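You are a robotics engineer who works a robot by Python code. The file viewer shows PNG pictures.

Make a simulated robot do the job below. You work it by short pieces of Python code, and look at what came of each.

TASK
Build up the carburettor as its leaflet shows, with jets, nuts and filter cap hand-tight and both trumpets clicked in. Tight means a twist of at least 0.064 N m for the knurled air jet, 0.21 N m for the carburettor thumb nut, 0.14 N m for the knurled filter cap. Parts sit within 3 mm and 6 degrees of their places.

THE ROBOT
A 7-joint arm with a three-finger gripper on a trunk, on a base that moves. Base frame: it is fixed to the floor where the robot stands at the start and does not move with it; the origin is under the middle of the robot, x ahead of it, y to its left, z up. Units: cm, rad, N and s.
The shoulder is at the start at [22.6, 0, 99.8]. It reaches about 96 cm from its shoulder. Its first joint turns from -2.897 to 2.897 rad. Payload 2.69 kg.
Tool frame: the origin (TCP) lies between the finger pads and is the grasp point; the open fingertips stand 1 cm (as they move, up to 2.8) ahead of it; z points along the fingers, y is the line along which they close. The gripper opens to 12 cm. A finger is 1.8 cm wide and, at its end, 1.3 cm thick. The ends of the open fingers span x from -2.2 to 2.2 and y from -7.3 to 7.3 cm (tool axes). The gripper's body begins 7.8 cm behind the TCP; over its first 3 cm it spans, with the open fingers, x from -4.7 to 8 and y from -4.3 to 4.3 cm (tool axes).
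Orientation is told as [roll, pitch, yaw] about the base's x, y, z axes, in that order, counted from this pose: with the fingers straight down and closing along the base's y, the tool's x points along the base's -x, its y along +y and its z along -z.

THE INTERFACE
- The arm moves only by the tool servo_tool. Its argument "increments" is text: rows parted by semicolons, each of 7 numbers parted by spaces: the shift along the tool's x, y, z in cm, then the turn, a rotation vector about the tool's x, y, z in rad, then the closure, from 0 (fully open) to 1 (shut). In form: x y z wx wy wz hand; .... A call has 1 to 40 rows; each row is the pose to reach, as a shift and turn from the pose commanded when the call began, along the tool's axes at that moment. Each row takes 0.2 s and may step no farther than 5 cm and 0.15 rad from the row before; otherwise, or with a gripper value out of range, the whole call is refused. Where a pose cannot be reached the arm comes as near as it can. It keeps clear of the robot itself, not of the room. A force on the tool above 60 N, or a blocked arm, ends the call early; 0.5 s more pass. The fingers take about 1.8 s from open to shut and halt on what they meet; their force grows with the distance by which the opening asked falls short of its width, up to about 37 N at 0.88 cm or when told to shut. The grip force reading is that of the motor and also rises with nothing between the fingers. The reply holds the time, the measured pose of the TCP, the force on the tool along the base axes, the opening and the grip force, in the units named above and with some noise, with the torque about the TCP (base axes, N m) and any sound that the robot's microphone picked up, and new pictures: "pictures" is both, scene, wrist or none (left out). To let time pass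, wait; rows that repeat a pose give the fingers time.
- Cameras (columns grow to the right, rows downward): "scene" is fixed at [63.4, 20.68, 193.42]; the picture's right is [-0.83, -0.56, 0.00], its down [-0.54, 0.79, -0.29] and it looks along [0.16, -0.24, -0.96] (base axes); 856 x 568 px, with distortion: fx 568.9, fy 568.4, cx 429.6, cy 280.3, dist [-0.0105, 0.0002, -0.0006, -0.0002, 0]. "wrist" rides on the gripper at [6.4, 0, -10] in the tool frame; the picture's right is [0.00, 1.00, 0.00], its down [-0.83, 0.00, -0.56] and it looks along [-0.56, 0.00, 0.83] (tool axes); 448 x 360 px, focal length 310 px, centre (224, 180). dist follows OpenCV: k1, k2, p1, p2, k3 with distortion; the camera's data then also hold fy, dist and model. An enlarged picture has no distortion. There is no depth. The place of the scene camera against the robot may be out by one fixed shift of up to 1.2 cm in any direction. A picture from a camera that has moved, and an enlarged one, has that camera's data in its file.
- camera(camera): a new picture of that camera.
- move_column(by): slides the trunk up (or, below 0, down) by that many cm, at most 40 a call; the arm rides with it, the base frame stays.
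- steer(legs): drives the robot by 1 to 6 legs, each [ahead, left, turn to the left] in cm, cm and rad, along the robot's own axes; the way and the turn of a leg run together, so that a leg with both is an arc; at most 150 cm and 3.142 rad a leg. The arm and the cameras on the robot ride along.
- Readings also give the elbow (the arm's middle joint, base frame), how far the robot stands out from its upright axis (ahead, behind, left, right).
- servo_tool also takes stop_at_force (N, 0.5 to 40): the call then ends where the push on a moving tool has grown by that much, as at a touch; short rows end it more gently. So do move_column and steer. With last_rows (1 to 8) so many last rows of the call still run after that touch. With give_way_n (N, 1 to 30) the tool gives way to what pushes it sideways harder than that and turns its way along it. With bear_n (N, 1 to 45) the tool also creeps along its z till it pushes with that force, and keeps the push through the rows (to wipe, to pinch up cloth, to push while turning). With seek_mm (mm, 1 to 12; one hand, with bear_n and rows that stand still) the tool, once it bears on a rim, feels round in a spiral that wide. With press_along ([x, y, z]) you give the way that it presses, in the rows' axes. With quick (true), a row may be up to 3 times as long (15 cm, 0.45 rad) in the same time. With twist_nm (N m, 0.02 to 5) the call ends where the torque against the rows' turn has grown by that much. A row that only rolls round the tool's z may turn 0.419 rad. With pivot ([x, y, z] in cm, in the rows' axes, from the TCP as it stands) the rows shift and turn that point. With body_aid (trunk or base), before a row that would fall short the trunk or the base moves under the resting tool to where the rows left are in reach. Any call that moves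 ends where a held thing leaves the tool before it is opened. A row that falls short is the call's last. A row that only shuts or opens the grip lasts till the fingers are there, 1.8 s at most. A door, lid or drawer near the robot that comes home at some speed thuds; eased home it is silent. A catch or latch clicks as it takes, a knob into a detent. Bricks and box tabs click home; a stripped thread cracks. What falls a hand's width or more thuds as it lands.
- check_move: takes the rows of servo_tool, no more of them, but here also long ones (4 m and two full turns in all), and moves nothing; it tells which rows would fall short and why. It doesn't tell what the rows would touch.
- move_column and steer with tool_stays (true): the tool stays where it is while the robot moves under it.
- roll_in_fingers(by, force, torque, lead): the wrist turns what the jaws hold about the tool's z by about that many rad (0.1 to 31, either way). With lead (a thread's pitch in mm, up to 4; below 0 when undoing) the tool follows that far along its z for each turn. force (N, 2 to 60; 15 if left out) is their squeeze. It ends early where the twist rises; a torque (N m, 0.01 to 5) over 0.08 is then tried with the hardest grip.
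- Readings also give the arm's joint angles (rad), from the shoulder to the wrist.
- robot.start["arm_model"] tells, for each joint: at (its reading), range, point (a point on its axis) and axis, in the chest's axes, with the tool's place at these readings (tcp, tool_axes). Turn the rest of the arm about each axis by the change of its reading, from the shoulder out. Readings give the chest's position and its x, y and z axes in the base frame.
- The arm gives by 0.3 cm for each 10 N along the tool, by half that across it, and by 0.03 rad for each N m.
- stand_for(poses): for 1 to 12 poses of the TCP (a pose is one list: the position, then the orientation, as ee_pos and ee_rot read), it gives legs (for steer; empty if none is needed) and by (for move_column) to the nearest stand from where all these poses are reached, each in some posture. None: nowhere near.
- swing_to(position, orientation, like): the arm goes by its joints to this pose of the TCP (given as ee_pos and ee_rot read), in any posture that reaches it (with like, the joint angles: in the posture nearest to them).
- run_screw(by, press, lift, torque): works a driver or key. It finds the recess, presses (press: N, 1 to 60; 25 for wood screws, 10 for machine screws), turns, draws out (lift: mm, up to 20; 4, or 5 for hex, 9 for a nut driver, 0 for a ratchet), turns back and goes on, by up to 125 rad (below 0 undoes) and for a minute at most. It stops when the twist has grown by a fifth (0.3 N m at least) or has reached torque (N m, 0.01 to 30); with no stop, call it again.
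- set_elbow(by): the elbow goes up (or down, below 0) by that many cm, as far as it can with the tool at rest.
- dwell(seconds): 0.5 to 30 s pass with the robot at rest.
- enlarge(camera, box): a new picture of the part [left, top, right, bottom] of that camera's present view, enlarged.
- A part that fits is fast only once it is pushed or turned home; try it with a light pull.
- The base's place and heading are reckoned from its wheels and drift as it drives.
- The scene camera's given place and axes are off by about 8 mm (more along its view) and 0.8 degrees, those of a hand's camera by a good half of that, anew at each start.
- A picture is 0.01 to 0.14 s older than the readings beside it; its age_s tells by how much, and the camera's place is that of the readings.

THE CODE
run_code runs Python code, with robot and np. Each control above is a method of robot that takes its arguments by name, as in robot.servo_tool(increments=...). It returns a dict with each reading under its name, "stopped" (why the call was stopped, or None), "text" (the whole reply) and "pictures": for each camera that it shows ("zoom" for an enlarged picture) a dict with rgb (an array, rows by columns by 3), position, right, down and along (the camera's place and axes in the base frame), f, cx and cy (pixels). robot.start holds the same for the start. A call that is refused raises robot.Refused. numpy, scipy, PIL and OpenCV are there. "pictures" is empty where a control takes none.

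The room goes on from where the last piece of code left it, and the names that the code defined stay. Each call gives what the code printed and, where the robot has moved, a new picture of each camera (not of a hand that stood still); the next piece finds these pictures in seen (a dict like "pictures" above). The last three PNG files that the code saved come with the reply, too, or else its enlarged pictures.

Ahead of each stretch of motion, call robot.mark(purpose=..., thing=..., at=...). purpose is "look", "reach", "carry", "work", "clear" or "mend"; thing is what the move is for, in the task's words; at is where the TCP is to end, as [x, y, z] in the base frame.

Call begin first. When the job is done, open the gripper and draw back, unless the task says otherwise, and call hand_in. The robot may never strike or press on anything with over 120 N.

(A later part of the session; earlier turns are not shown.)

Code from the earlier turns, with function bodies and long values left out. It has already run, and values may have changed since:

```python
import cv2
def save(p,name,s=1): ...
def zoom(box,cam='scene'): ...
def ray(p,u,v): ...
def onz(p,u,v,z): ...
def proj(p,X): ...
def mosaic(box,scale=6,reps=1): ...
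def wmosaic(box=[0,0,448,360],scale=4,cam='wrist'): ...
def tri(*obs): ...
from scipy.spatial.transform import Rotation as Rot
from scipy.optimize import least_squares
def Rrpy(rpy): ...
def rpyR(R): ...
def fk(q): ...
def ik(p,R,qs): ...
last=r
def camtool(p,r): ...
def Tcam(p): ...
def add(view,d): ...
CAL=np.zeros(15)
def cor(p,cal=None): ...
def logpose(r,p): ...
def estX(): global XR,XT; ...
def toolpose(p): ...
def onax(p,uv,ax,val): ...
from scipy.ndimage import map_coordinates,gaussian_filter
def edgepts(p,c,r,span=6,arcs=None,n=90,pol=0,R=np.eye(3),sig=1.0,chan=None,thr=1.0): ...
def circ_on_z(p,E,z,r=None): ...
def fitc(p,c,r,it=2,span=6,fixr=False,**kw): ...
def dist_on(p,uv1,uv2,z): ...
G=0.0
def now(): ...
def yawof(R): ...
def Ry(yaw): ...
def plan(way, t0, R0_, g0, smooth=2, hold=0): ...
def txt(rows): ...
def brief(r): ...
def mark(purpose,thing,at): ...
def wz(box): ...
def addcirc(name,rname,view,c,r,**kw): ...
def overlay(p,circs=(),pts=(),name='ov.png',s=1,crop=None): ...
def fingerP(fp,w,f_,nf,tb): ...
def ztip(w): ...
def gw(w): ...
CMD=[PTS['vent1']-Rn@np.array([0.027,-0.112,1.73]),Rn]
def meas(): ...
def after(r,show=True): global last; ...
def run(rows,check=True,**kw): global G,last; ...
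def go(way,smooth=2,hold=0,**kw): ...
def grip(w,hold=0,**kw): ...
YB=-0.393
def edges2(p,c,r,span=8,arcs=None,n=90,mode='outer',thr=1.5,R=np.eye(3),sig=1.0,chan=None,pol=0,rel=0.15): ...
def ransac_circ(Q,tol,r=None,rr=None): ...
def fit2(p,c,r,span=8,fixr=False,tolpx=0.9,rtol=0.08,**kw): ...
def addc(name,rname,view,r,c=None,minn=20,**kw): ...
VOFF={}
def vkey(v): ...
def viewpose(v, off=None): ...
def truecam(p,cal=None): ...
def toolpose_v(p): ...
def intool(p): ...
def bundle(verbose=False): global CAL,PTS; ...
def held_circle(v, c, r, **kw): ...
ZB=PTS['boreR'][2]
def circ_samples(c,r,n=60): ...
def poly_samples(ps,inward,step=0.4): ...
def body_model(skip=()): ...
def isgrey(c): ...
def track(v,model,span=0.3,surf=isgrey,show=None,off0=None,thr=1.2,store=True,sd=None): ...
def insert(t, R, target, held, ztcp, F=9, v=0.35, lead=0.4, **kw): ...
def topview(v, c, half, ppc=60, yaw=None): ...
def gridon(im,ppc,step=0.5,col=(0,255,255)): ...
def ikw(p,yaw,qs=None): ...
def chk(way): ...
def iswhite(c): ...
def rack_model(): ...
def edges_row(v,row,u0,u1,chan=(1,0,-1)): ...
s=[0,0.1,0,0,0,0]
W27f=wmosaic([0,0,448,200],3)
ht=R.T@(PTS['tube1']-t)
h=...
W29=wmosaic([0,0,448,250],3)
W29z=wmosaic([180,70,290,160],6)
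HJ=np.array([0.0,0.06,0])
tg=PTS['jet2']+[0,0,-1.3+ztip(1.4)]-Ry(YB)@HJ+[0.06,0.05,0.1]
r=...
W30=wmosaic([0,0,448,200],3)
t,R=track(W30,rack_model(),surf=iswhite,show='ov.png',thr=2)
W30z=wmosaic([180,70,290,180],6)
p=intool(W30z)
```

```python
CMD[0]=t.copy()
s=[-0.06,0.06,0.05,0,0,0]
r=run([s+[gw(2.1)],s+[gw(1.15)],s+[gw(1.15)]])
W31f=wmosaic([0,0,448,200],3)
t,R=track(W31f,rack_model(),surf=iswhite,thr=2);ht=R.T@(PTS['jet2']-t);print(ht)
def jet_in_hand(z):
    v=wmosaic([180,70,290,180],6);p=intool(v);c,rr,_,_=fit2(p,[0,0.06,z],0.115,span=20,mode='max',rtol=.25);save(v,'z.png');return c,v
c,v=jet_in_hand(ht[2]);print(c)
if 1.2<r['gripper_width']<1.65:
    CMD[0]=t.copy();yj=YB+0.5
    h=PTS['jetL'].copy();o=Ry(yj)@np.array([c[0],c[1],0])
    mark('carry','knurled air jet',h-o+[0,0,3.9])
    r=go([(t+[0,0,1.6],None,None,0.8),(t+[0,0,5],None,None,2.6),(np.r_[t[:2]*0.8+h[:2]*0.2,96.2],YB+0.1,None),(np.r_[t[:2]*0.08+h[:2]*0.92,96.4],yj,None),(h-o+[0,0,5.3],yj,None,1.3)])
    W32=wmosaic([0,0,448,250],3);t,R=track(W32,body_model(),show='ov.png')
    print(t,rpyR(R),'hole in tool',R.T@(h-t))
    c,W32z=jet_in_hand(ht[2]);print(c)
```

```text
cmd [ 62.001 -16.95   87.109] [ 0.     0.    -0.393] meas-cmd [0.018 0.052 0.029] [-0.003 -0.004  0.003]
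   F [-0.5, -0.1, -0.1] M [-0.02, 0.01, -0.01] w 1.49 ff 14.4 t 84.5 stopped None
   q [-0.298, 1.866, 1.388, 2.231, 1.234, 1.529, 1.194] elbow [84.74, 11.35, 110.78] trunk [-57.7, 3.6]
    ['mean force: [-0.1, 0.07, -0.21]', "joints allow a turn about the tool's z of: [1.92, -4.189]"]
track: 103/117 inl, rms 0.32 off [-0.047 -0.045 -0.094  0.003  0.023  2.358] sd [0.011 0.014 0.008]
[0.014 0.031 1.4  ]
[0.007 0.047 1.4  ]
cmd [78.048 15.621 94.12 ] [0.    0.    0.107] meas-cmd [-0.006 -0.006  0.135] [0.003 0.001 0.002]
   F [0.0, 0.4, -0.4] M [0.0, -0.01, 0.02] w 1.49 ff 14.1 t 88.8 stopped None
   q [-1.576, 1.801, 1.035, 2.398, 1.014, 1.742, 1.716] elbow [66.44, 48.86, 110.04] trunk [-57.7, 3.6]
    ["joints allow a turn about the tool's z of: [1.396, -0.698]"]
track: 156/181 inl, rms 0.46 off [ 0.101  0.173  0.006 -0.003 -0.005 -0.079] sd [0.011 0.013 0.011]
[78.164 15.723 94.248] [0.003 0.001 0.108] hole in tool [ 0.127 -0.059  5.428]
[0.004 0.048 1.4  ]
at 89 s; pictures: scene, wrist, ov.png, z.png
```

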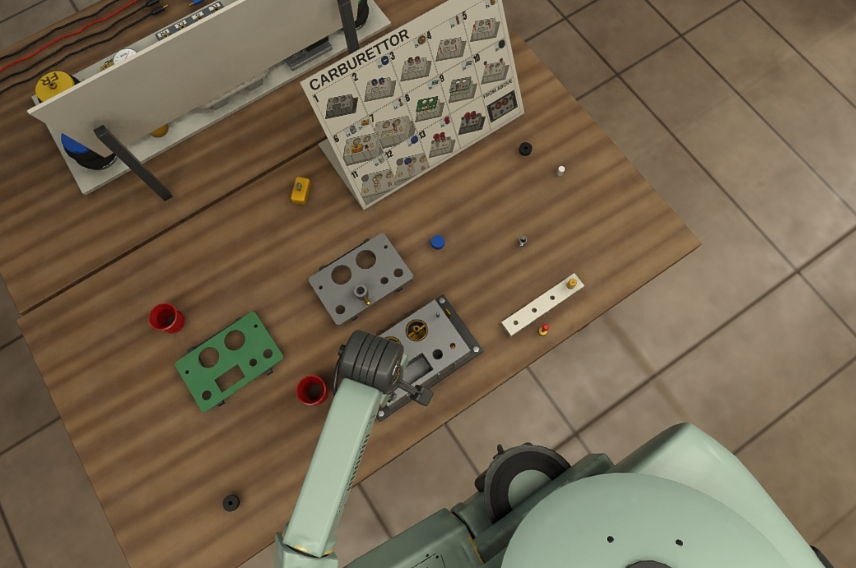

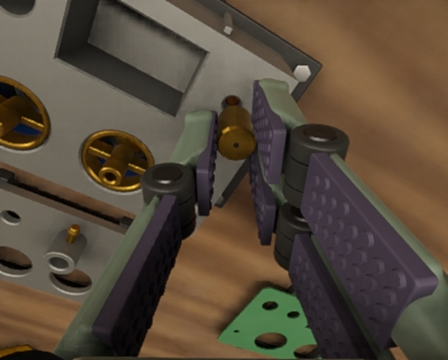

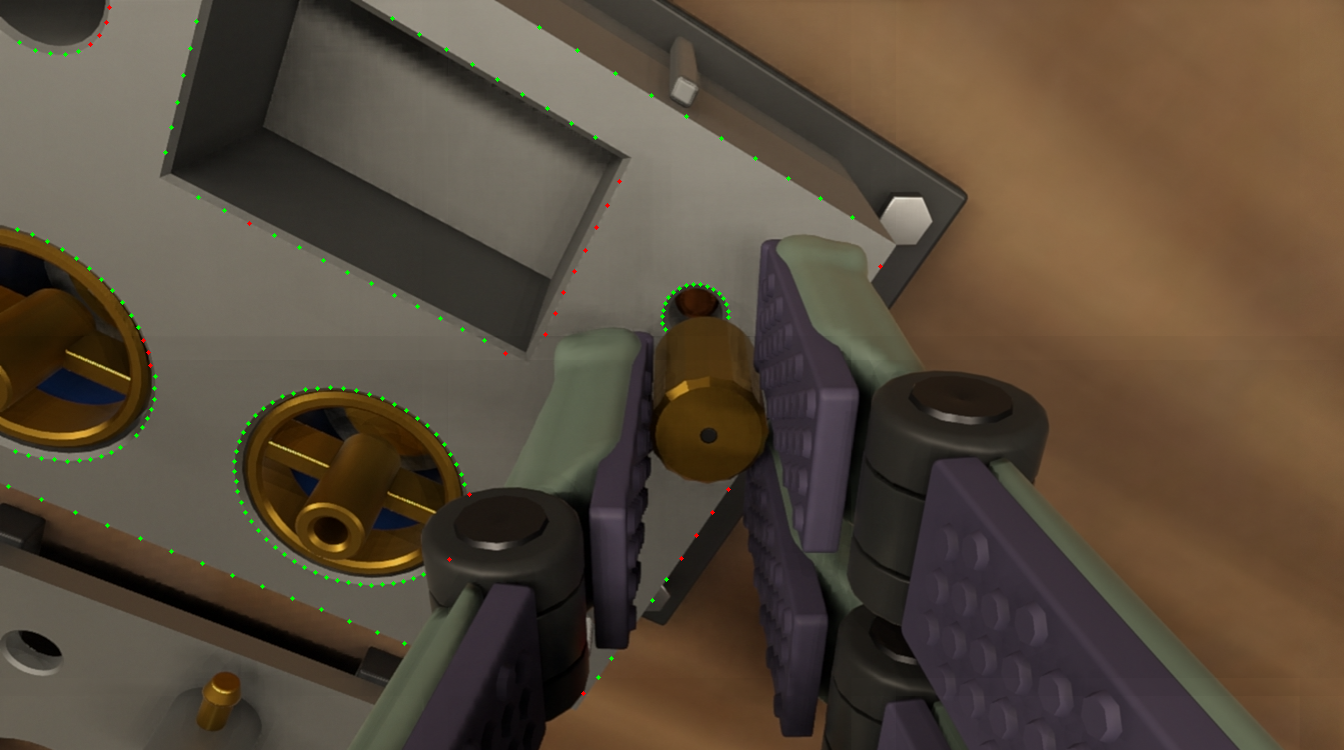

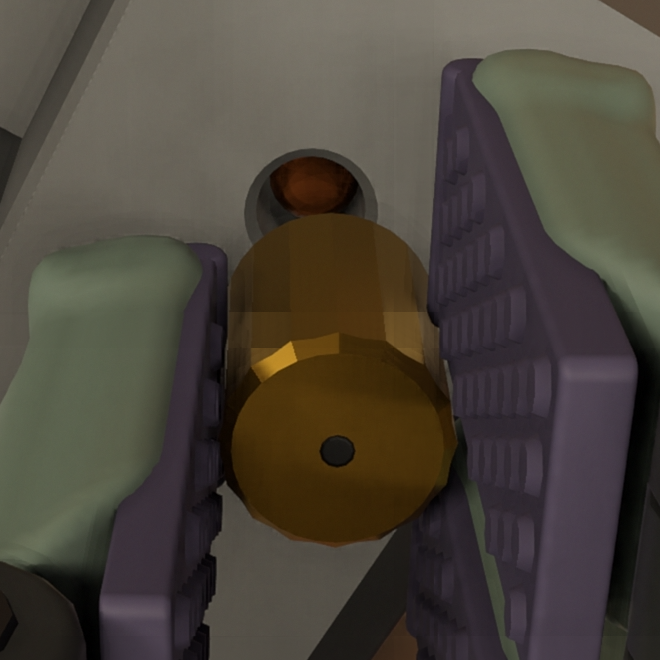

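```python
r=insert(t,R,h,[0.004,0.047,4.3],ZB+3.5,F=4,v=0.22,lead=0.45)
W33=wmosaic([0,0,448,250],3);t,R=track(W33,body_model())
print(t,rpyR(R),'hole in tool',R.T@(h-t))
c,W33z=jet_in_hand(1.4);print(c)
```

```text
cmd [77.936 15.554 92.82 ] [ 0.002 -0.     0.108] meas-cmd [0. 0. 0.] [0. 0. 0.]
   F [0.2, 0.2, 0.0] M [0.03, -0.01, -0.01] w 1.49 ff 14.6 t 91.3 stopped stopped in row 10: the force on the tool changed by as much as was asked; the commanded pose now lies on the row's line, as far along as the tool got
   q [-1.574, 1.784, 1.068, 2.424, 1.047, 1.723, 1.705] elbow [66.34, 49.12, 109.37] trunk [-57.6, 3.7]
    ["joints allow a turn about the tool's z of: [1.396, -0.698]", "stopped in row 10: the force on the tool changed by as much as was asked; the commanded pose now lies on the row's line, as far along as the tool got"]
track: 128/152 inl, rms 0.45 off [ 0.006  0.049 -0.056 -0.006 -0.014  0.971] sd [0.01  0.012 0.011]
[78.038 15.593 92.733] [ 0.002 -0.002  0.109] hole in tool [0.    0.066 3.913]
[0.018 0.051 1.4  ]
at 91 s; pictures: scene, wrist, z.png
```

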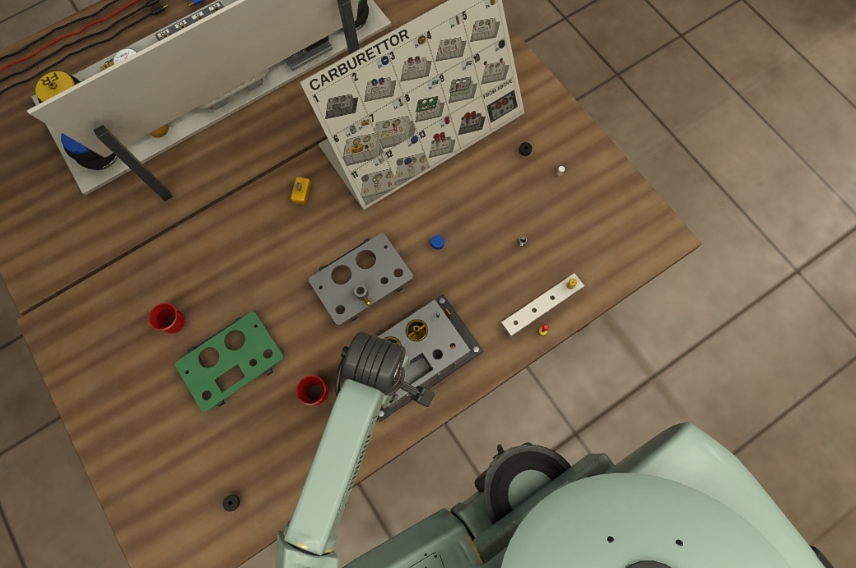

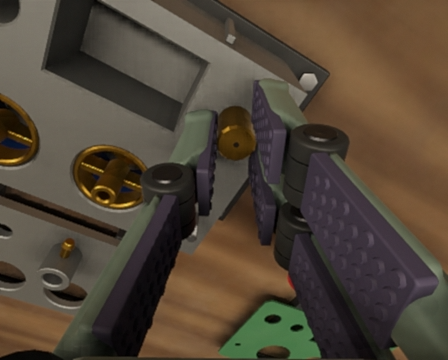

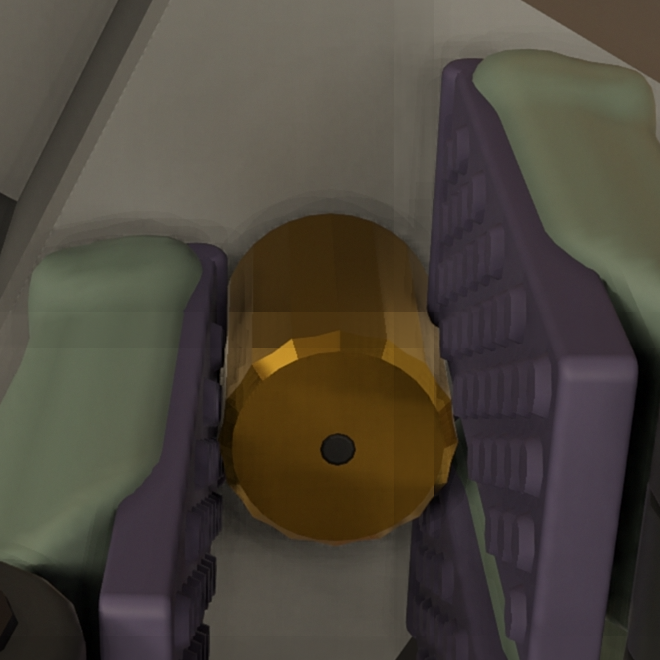

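```python
CMD[0]=t.copy();CMD[1]=Ry(yj)
def roll(**kw):
    global last,G
    r=robot.roll_in_fingers(**kw);last=r
    CMD[0],Rm=meas();CMD[1]=Ry(yawof(Rm));G=gw(r['gripper_width']+0.05);after(r);return r
def jet_top(name,r0=0.115,z0=None):
    vf=wmosaic([0,0,448,250],3);t,R=track(vf,body_model())
    v=wmosaic([180,70,290,180],6);p=cor(v);save(v,'z.png')
    z0=ZB+2.4 if z0 is None else z0
    c,rr,_,_=fit2(p,np.r_[PTS[name][:2],z0],r0,span=22,mode='max',rtol=.25)
    o=p['position'];d=c-o;s=((PTS[name]-o)[:2]@d[:2])/(d[:2]@d[:2]);X=o+s*d
    print('tool',t,rpyR(R),'axis in tool',R.T@(X-t),'top above body',X[2]-ZB,'miss',X[:2]-PTS[name][:2]);return t,R,X[2]-ZB
jet_top('jetL')
mark('work','knurled air jet',CMD[0]-[0,0,0.3])
r=roll(by=6.3,force=15,torque=0.09,lead=1.25)
t,R,hh=jet_top('jetL')
```

```text
track: 127/153 inl, rms 0.45 off [ 0.006  0.049 -0.056 -0.006 -0.016  0.962] sd [0.01  0.012 0.01 ]
tool [78.038 15.593 92.734] [ 0.002 -0.002  0.109] axis in tool [-0.005  0.053  1.444] top above body 2.472788077621601 miss [ 0.003 -0.017]
cmd [77.977 15.656 92.631] [ 0.     0.    -0.947] meas-cmd [0. 0. 0.] [-0.011  0.008  0.   ]
   F [0.9, -0.4, 0.3] M [-0.02, 0.02, 0.01] w 2.29 ff 0.0 t 129.9 stopped None
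   q [-1.407, 1.515, 0.96, 2.417, 1.11, 2.007, 2.608] elbow [72.2, 46.91, 99.61] trunk [-57.6, 3.7]
    ['mean force: [-0.08, 0.08, 0.06]', 'fingers rolled: 6.283', 'strokes: 6']
track: 137/151 inl, rms 0.36 off [ 0.117  0.07  -0.039 -0.041  0.054 -2.168] sd [0.012 0.011 0.013]
tool [77.999 15.684 92.583] [-0.01   0.009 -0.949] axis in tool [-0.047  0.036  1.318] top above body 2.4472627074515003 miss [0.002 0.002]
at 130 s; pictures: scene, wrist, z.png
```

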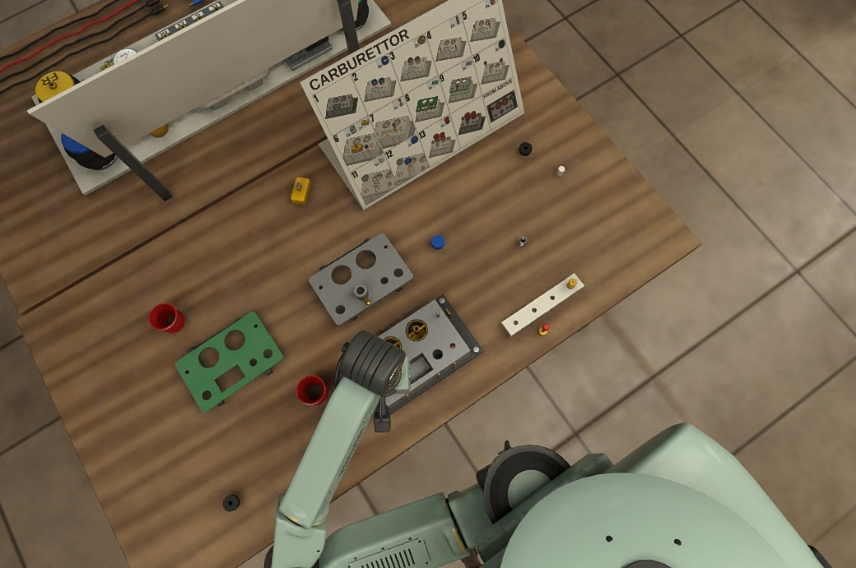

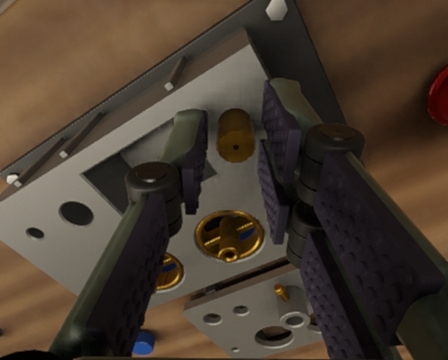

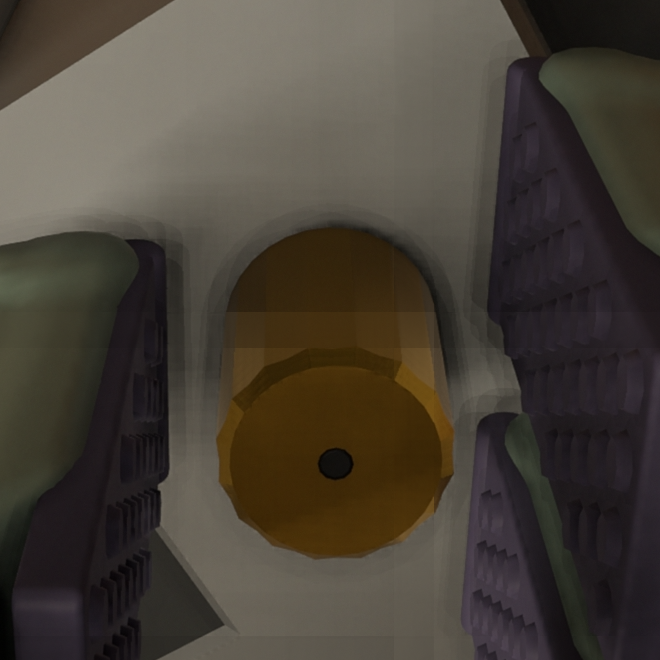

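```python
def jet_h(v,name,z0):
    p=cor(v);c,rr,_,_=fit2(p,np.r_[PTS[name][:2],z0],0.115,span=22,mode='max',rtol=.25)
    c2,r2,E,n=fit2(p,c,0.6985,span=5,mode='inner',rtol=.04,thr=.35,n=180,tolpx=.6)
    o=p['position'];X=o+(c-o)*0.6985/r2;return X-PTS[name],r2,len(E),n
v=wmosaic([180,70,290,180],6)
print('rack',jet_h(W30z,'jet2',85.64))
print('before',jet_h(W33z,'jetL',ZB+2.45))
print('after',jet_h(v,'jetL',ZB+2.45))
for a in(-1.2,-1.6,-1.9,-2.3,-2.8,-3.5):
    rows=[[0,0,0,0,0,a*k/8,G] for k in range(1,9)]
    print(a,robot.check_move(increments=txt(rows))['text'])
```

```text
rack (array([0.013, 0.007, 0.008]), np.float64(0.6990893524608939), 175, 180)
before (array([-0.017, -0.021,  2.509]), np.float64(0.702488613369979), 158, 180)
after (array([ 0.005, -0.002,  2.435]), np.float64(0.6977791054904623), 148, 180)
-1.2 every row is in reach
-1.6 every row is in reach
-1.9 every row is in reach
-2.3 every row is in reach
-2.8 every row is in reach
-3.5 every row is in reach
at 130 s; pictures: scene, wrist, 845_zoom.png, 846_zoom.png, 847_zoom.png
```

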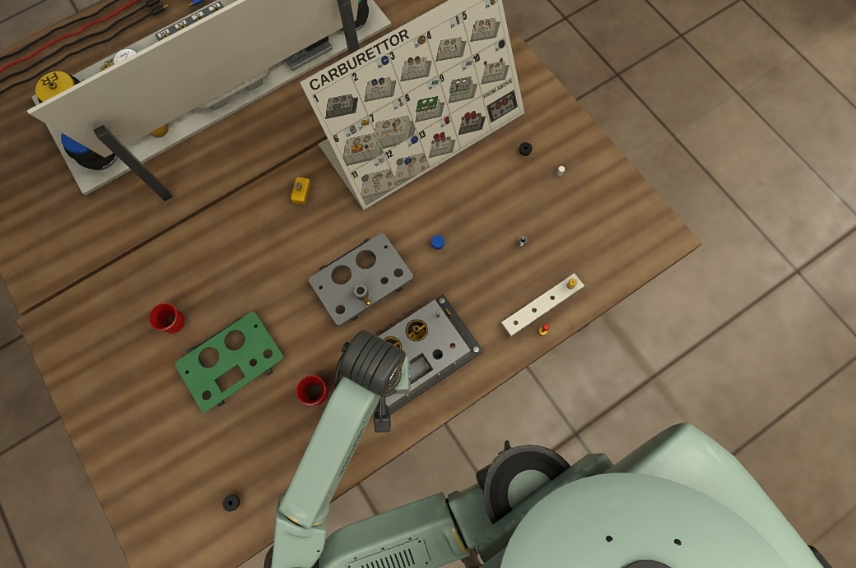

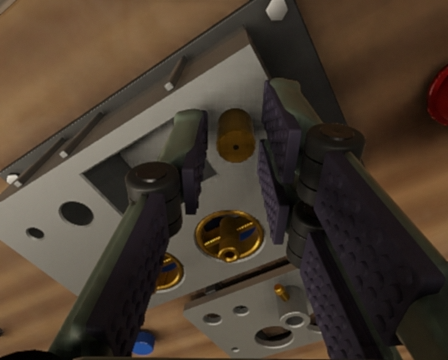

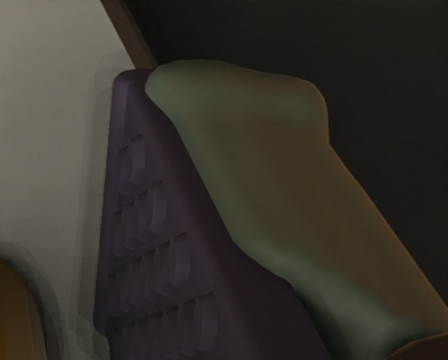

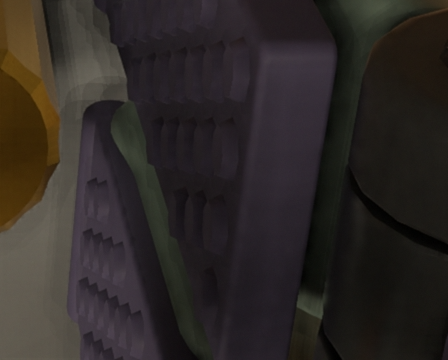

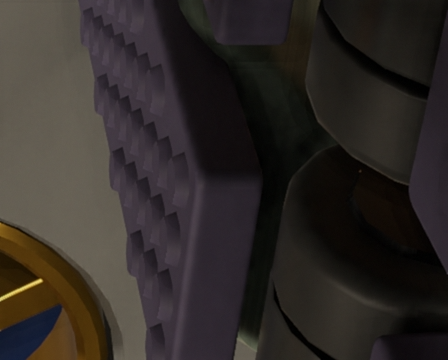

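```python
CMD[0]=t.copy()
yj=YB+1.15
tg=np.r_[PTS['jetL'][:2]-(Ry(yj)@np.array([0,0.03,0]))[:2],t[2]]
r=go([(tg,yj,None)],smooth=1)
t,R,hh=jet_top('jetL')
```

```text
cmd [78.057 15.645 92.583] [0.    0.    0.757] meas-cmd [-0.048 -0.03   0.104] [0.005 0.005 0.001]
   F [0.0, -0.3, 0.1] M [0.01, -0.03, 0.02] w 2.29 ff 0.1 t 133.2 stopped None
   q [-1.649, 1.913, 1.112, 2.426, 1.0, 1.593, 1.136] elbow [63.95, 48.61, 113.52] trunk [-57.6, 3.7]
    ["joints allow a turn about the tool's z of: [2.094, -0.175]"]
track: 80/110 inl, rms 0.39 off [  0.044   0.253  -0.085  -0.007   0.029 -13.536] sd [0.011 0.013 0.01 ]
tool [78.062 15.711 92.627] [0.005 0.004 0.744] axis in tool [ 0.042 -0.037  1.193] top above body 2.6165888706767646 miss [ 0.012 -0.011]
at 133 s; pictures: scene, wrist, z.png
```

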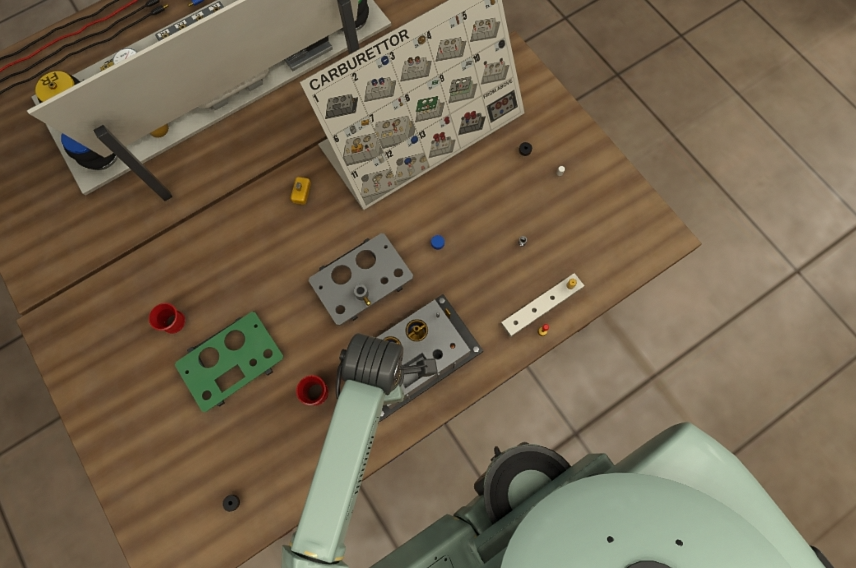

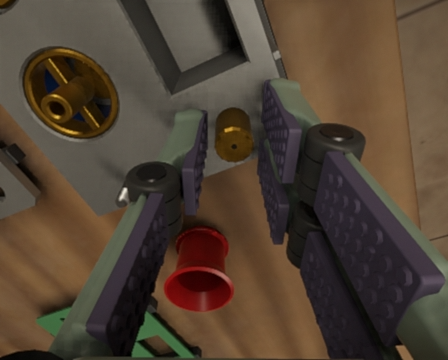

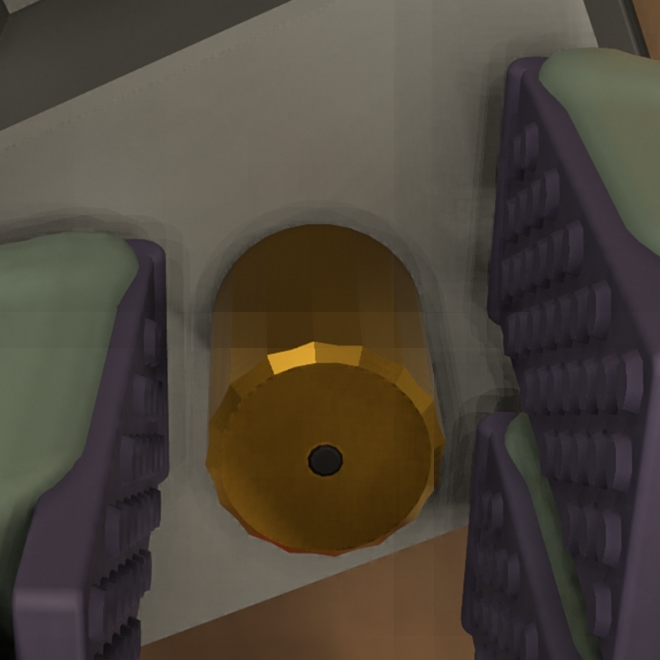

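```python
def jet_tool(z0=1.35):
    v=wmosaic([180,70,290,180],6);p=intool(v);save(v,'z.png')
    c,rr,_,_=fit2(p,[0,0.03,z0],0.115,span=22,mode='max',rtol=.25)
    c2,r2,E,n=fit2(p,c,0.6985,span=5,mode='inner',rtol=.04,thr=.35,n=180,tolpx=.6)
    o=p['position'];return o+(c-o)*0.6985/r2,len(E)
print(jet_tool())
vf=wmosaic([0,0,448,250],3);t,R=track(vf,body_model(),show='ov.png',off0=np.zeros(6));print(t,rpyR(R),R.T@(PTS['jetL']-t))
```

```text
(array([-0.028, -0.032,  1.328]), 125)
track: 89/109 inl, rms 0.41 off [ 0.034  0.164 -0.1   -0.015  0.006 -3.618] sd [0.01  0.013 0.01 ]
[78.009 15.667 92.613] [0.005 0.004 0.754] [-0.035 -0.039  3.792]
at 133 s; pictures: z.png, ov.png
```

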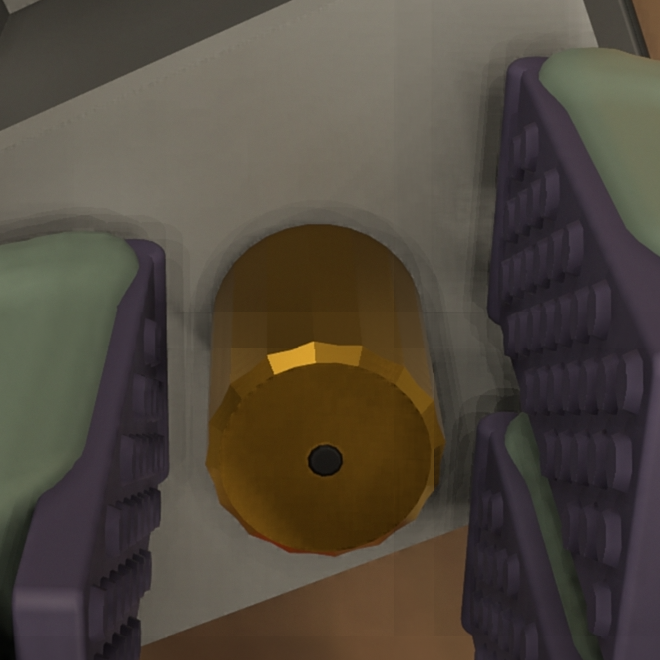

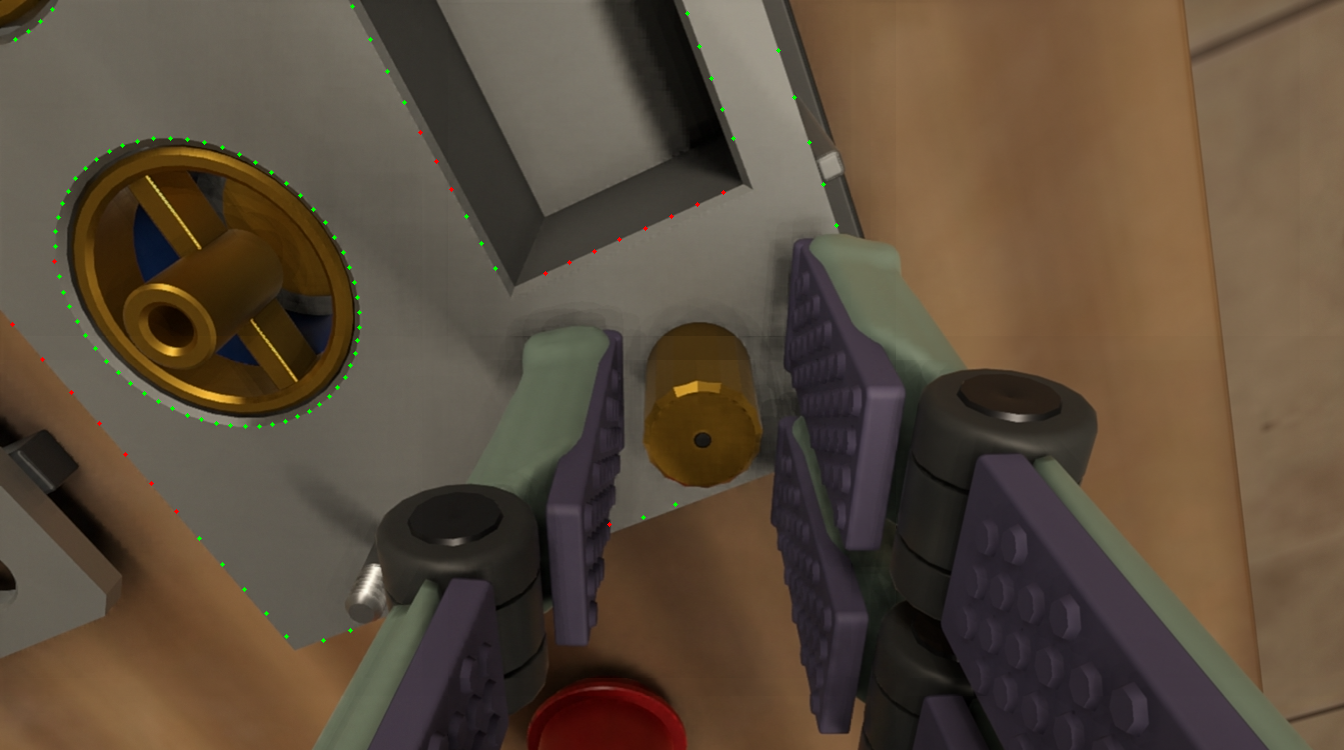

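```python
def track(v,model,span=0.3,surf=isgrey,show=None,off0=None,thr=1.2,store=True,sd=None):
    P,N=model;im=gaussian_filter(v['rgb'].astype(np.float32),(1,1,0));H,W=im.shape[:2]
    off=np.array(np.zeros(6) if off0 is None else off0,float)
    Rw=Rot.from_rotvec(CAL[9:12]).as_matrix();sd=np.array([.3,.3,.3,.0008,.0008,.0008]) if sd is None else sd
    def pr(o,X):
        t,R=viewpose(v,o);t=t+R@CAL[6:9];c=(X-t)@(R@Rw)
        return np.c_[c[:,0]/c[:,2]*v['f']+v['cx'],c[:,1]/c[:,2]*v['f']+v['cy']]
    for it,sp in enumerate([span,span*0.6,span*0.3,0.05]):
        uv=pr(off,P);un=pr(off,P+0.01*N)-uv;ut=pr(off,P+0.01*np.cross(N,[0,0,1]))-uv
        ut/=np.linalg.norm(ut,axis=1)[:,None];nm=np.c_[ut[:,1],-ut[:,0]];k=(nm*un).sum(1);nm*=np.sign(k)[:,None];k=abs(k)*100
        I=[];E=[]
        for i in range(len(P)):
            s=np.arange(-max(sp*k[i],3.5),max(sp*k[i],4.5),.25)
            if len(s)>2000: continue
            L_=uv[i]+s[:,None]*nm[i]
            if L_.min()<2 or L_[:,0].max()>W-3 or L_[:,1].max()>H-3: continue
            q=sum(np.stack([map_coordinates(im[...,c],[L_[:,1]+o*ut[i,1],L_[:,0]+o*ut[i,0]],order=1) for c in range(3)],1) for o in(-1.5,0,1.5))/3
            if not surf(q[-1]): continue
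            sc=np.linalg.norm(np.gradient(gaussian_filter(q,(2,0)),.25,axis=0),axis=1)
            pk=np.where((sc[1:-1]>=sc[:-2])&(sc[1:-1]>sc[2:])&(sc[1:-1]>max(thr,.15*sc.max())))[0]
            if len(pk): I.append(i);E.append(L_[pk[-1]+1])
        I=np.array(I);E=np.array(E)
        d=lambda o:((pr(o,P[I])-E)*nm[I]).sum(1)
        for fs in([6,3,1.5] if it==0 else [2,1.] if it==1 else [1.,.7]):
            def f(o):
                e=d(o);return np.r_[np.sign(e)*fs*np.sqrt(np.log1p((e/fs)**2)),o/sd*2]
            off=least_squares(f,off,x_scale=sd).x
        e=d(off);ok=abs(e)<1.2
    if store: VOFF[vkey(v)]=off
    print('track: %d/%d inl, rms %.2f'%(ok.sum(),len(I),np.sqrt(np.mean(e[ok]**2))),'off',off*[1,1,1,1e3,1e3,1e3])
    if show:
        o=np.ascontiguousarray(v['rgb']).copy()
        for (u,w),g in zip(E,ok): cv2.circle(o,(int(round(u)),int(round(w))),2,(0,255,0) if g else (255,0,0),-1)
        save(o,show)
    tc,Rc=viewpose(v,off);return tc+Rc@XT,Rc@XR
t,R=track(vf,body_model());print(t,R.T@(PTS['jetL']-t))
mark('work','knurled air jet',t-[0,0,0.25])
r=roll(by=20,force=15,torque=0.09,lead=0.9)
print(r['text'])
vf=wmosaic([0,0,448,250],3);t,R=track(vf,body_model());c,n=jet_tool();print(c,n,'top above body',(t+R@c)-PTS['jetL'])
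```

```text
track: 84/108 inl, rms 0.44 off [ 0.031  0.13  -0.107 -0.079 -0.025  0.126]
[77.989 15.649 92.605] [-0.062 -0.04   3.785]
cmd [77.871 15.486 92.241] [ 0.     0.    -1.009] meas-cmd [0. 0. 0.] [0.009 0.017 0.   ]
   F [-0.7, 0.2, -0.6] M [-0.01, -0.01, 0.01] w 2.26 ff 0.0 t 191.9 stopped None
   q [-1.396, 1.496, 0.981, 2.438, 1.145, 2.021, 2.653] elbow [72.14, 46.84, 99.22] trunk [-57.9, 3.4]
    ['mean force: [-0.1, -0.06, 0.13]', 'fingers rolled: 9.093', 'strokes: 9']
time_s: 191.9
ee_pos: [77.83, 15.53, 92.15]
ee_rot: [0.01, 0.017, -1.009]
contact_force: [-0.7, 0.2, -0.6]
mean force: [-0.1, -0.06, 0.13]
ft_torque: [-0.01, -0.01, 0.01]
gripper_width: 2.26
finger_force: 0.0
joint angles: [-1.396, 1.496, 0.981, 2.438, 1.145, 2.021, 2.653]
elbow: [72.14, 46.84, 99.22]
trunk travel left (down, up): [-57.9, 3.4]
robot x, y, heading: [29.71, 26.39, -0.381]
stands out: [53.7, 30.6, 42.1, 30.6]
chest position: [41.54, 21.48, 100.18]
chest axes: [[0.9273, -0.3743, 0.0], [0.3743, 0.9273, 0.0], [0.0, 0.0, 1.0]]
fingers rolled: 9.093
strokes: 9
track: 111/123 inl, rms 0.39 off [ 0.055  0.216 -0.124  0.01   0.049  0.045]
[-0.044  0.056  1.106] 124 top above body [-0.002  0.005  2.28 ]
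at 192 s; pictures: scene, wrist, z.png
```

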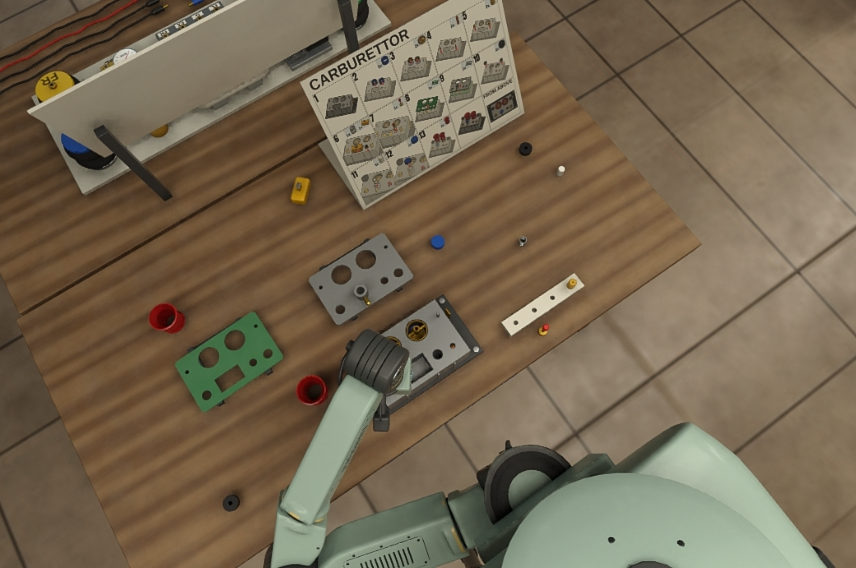

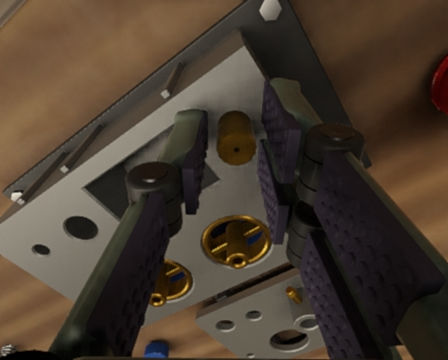

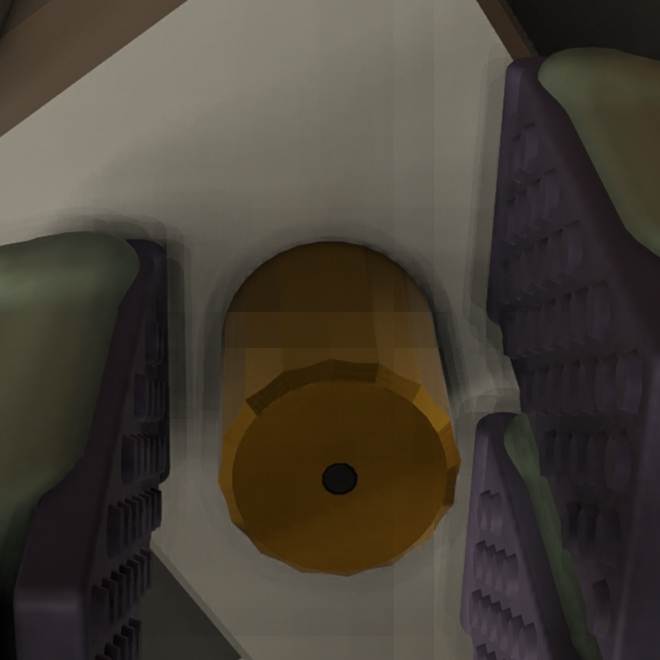

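```python
r=roll(by=9,force=15,torque=0.09,lead=1.0)
vf=wmosaic([0,0,448,250],3);t,R=track(vf,body_model());c,n=jet_tool(1.1);print(c,n,'top above body',(t+R@c)-PTS['jetL'])
```

```text
cmd [77.882 15.597 91.954] [ 0.     0.    -1.045] meas-cmd [0. 0. 0.] [0.003 0.01  0.   ]
   F [-0.3, 0.1, -0.1] M [-0.01, 0.01, 0.01] w 2.26 ff 0.1 t 223.3 stopped the twist at the wrist rose to the torque asked for
   q [-1.391, 1.485, 0.965, 2.435, 1.14, 2.03, 2.686] elbow [72.34, 46.77, 98.66] trunk [-57.9, 3.4]
    ['mean force: [-0.03, 0.07, 0.11]', 'fingers rolled: 2.478', 'strokes: 4', 'stopped: the twist at the wrist rose to the torque asked for']
track: 95/112 inl, rms 0.42 off [ 0.075  0.038  0.075  0.025 -0.036 -0.289]
[0.002 0.059 0.975] 144 top above body [-0.011 -0.003  2.238]
at 223 s; pictures: scene, wrist, z.png
```

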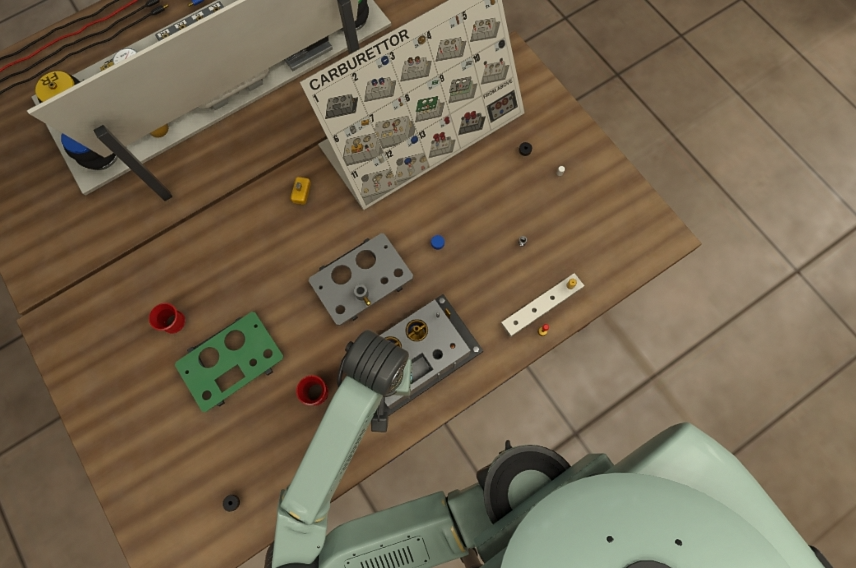

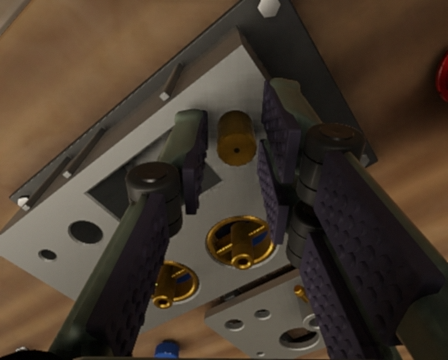

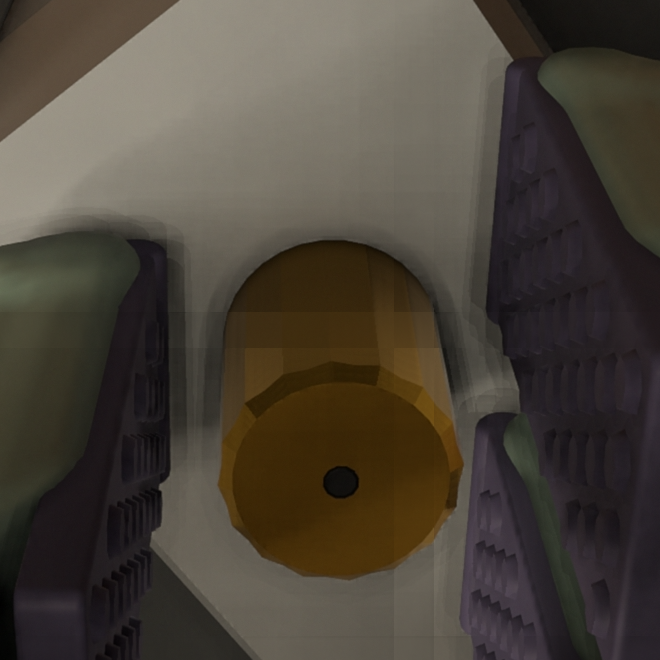

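```python
CMD[0]=t.copy();CMD[1]=R.copy()
tg=PTS['jet1']+[0,0,-1.2+ztip(1.4)]-Ry(YB)@HJ+[0.1,0.06,0.0]
mark('reach','knurled air jet',tg)
t=CMD[0]
r=go([(t+[0,0,3.6],Ry(yawof(R)),None,1.8),(np.r_[t[:2]*0.7+tg[:2]*0.3,95.8],YB,gw(3.0)),(np.r_[t[:2]*0.15+tg[:2]*0.85,94],YB,gw(3.0)),(tg+[0,0,3.5],YB,gw(3.0),2.5),(tg,None,None,1.3)])
W34=wmosaic([0,0,448,200],3)
t,R=track(W34,rack_model(),surf=iswhite,show='ov.png',thr=2)
print(t,rpyR(R),'jet1 in tool',R.T@(PTS['jet1']-t));print(jet_tool(1.5))
```

```text
cmd [ 60.383 -21.072  87.155] [ 0.     0.    -0.393] meas-cmd [-0.09  -0.218  0.029] [0.    0.002 0.002]
   F [-0.2, 0.0, 0.1] M [-0.01, 0.01, 0.03] w 2.89 ff 0.1 t 227.8 stopped None
   q [-0.159, 1.89, 1.442, 2.108, 1.23, 1.513, 1.189] elbow [82.93, 6.75, 111.55] trunk [-57.5, 3.9]
    ["joints allow a turn about the tool's z of: [1.92, -4.189]"]
track: 62/66 inl, rms 0.41 off [-0.025  0.093 -0.258 -0.006  0.047  0.146]
[ 60.311 -21.227  86.941] [ 0.001  0.002 -0.391] jet1 in tool [0.06  0.136 1.3  ]
(array([0.03 , 0.2  , 1.352]), 176)
at 228 s; pictures: scene, wrist, ov.png, z.png
```

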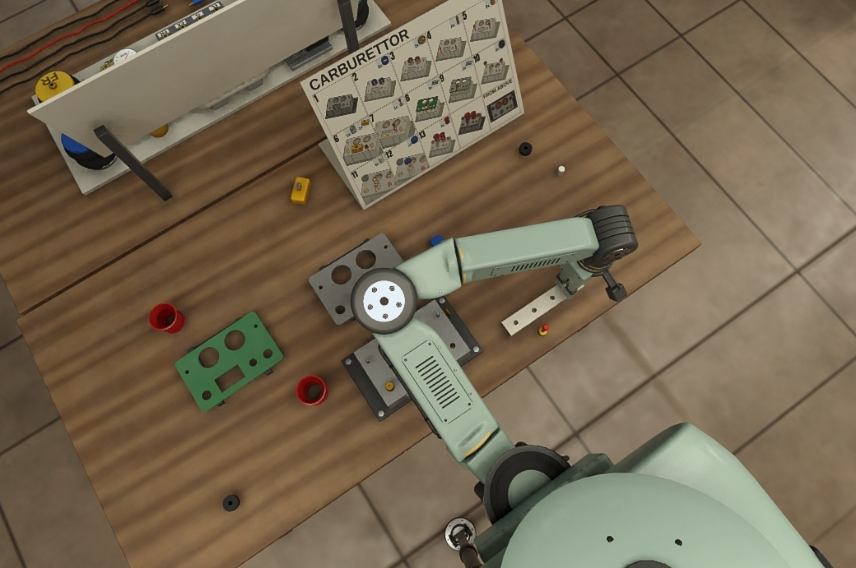

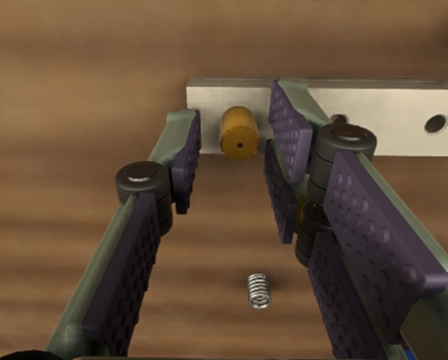

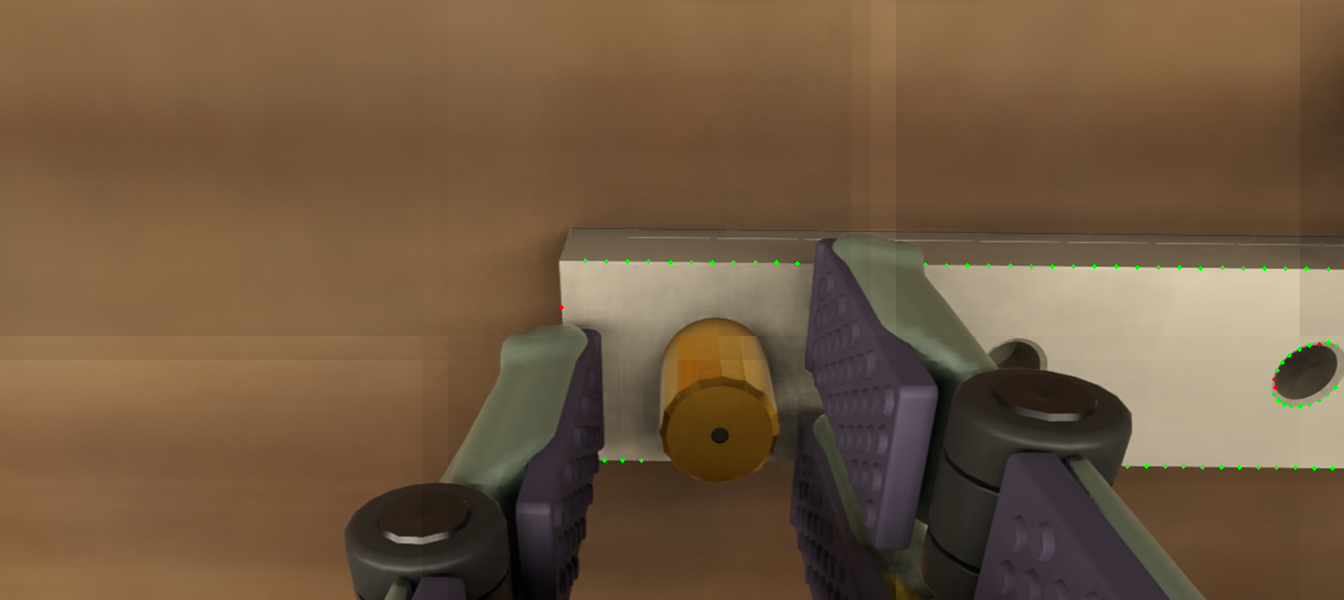

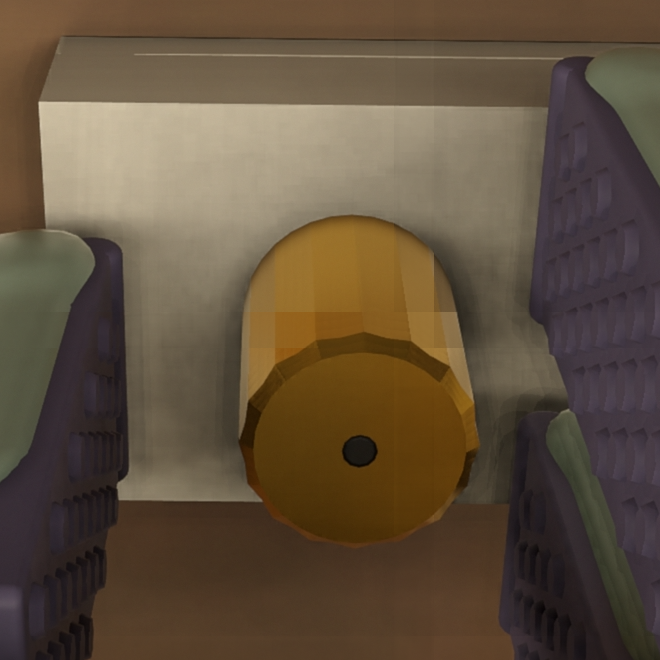

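```python
CMD[0]=t.copy();CMD[1]=Ry(YB)
s=[0.03,0.13,-0.15,0,0,0]
r=run([s+[gw(2.1)],s+[gw(1.15)],s+[gw(1.15)]])
c,n=jet_tool(1.5);print(c,n)
if 1.2<r['gripper_width']<1.65:
    t=CMD[0];yj=YB+0.3
    h=PTS['jetR'].copy();o=Ry(yj)@np.array([c[0],c[1],0])
    mark('carry','knurled air jet',h-o+[0,0,4.0])
    r=go([(t+[0,0,1.6],None,None,0.8),(t+[0,0,5],None,None,2.6),(np.r_[t[:2]*0.7+h[:2]*0.3,95.6],YB+0.1,None),(np.r_[t[:2]*0.1+h[:2]*0.9,95.8],yj,None),(h-o+[0,0,5.2],yj,None,1.3)])
    W35=wmosaic([0,0,448,250],3);t,R=track(W35,body_model(['jetL']),show='ov.png')
    print(t,rpyR(R),'hole in tool',R.T@(h-t))
    c,n=jet_tool(1.5);print(c,n)
```

```text
cmd [ 60.333 -21.095  87.091] [ 0.     0.    -0.393] meas-cmd [0.093 0.035 0.309] [-0.001  0.001  0.003]
   F [-0.2, 0.2, 0.4] M [0.0, -0.02, 0.01] w 1.49 ff 14.4 t 229.1 stopped None
   q [-0.164, 1.894, 1.436, 2.112, 1.225, 1.515, 1.189] elbow [83.26, 6.86, 111.69] trunk [-57.5, 3.9]
    ['mean force: [0.01, 0.06, -0.23]', "joints allow a turn about the tool's z of: [1.92, -4.189]"]
[0.009 0.056 1.471] 146
cmd [72.835  2.975 94.016] [ 0.     0.    -0.093] meas-cmd [-0.07   0.098  0.279] [ 0.004 -0.004 -0.001]
   F [0.2, -0.1, -1.0] M [0.02, 0.03, 0.01] w 1.49 ff 14.2 t 233.0 stopped None
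   q [-1.096, 1.831, 1.023, 2.419, 0.988, 1.714, 1.412] elbow [78.9, 37.71, 110.71] trunk [-57.5, 3.9]
    ["joints allow a turn about the tool's z of: [1.745, -1.047]"]
track: 106/120 inl, rms 0.42 off [ 0.07  -0.027 -0.036 -0.042 -0.059 -0.174]
[72.841  3.108 94.225] [ 0.004 -0.003 -0.094] hole in tool [ 0.021 -0.099  5.408]
[0.014 0.057 1.458] 159
at 233 s; pictures: scene, wrist, ov.png, z.png
```

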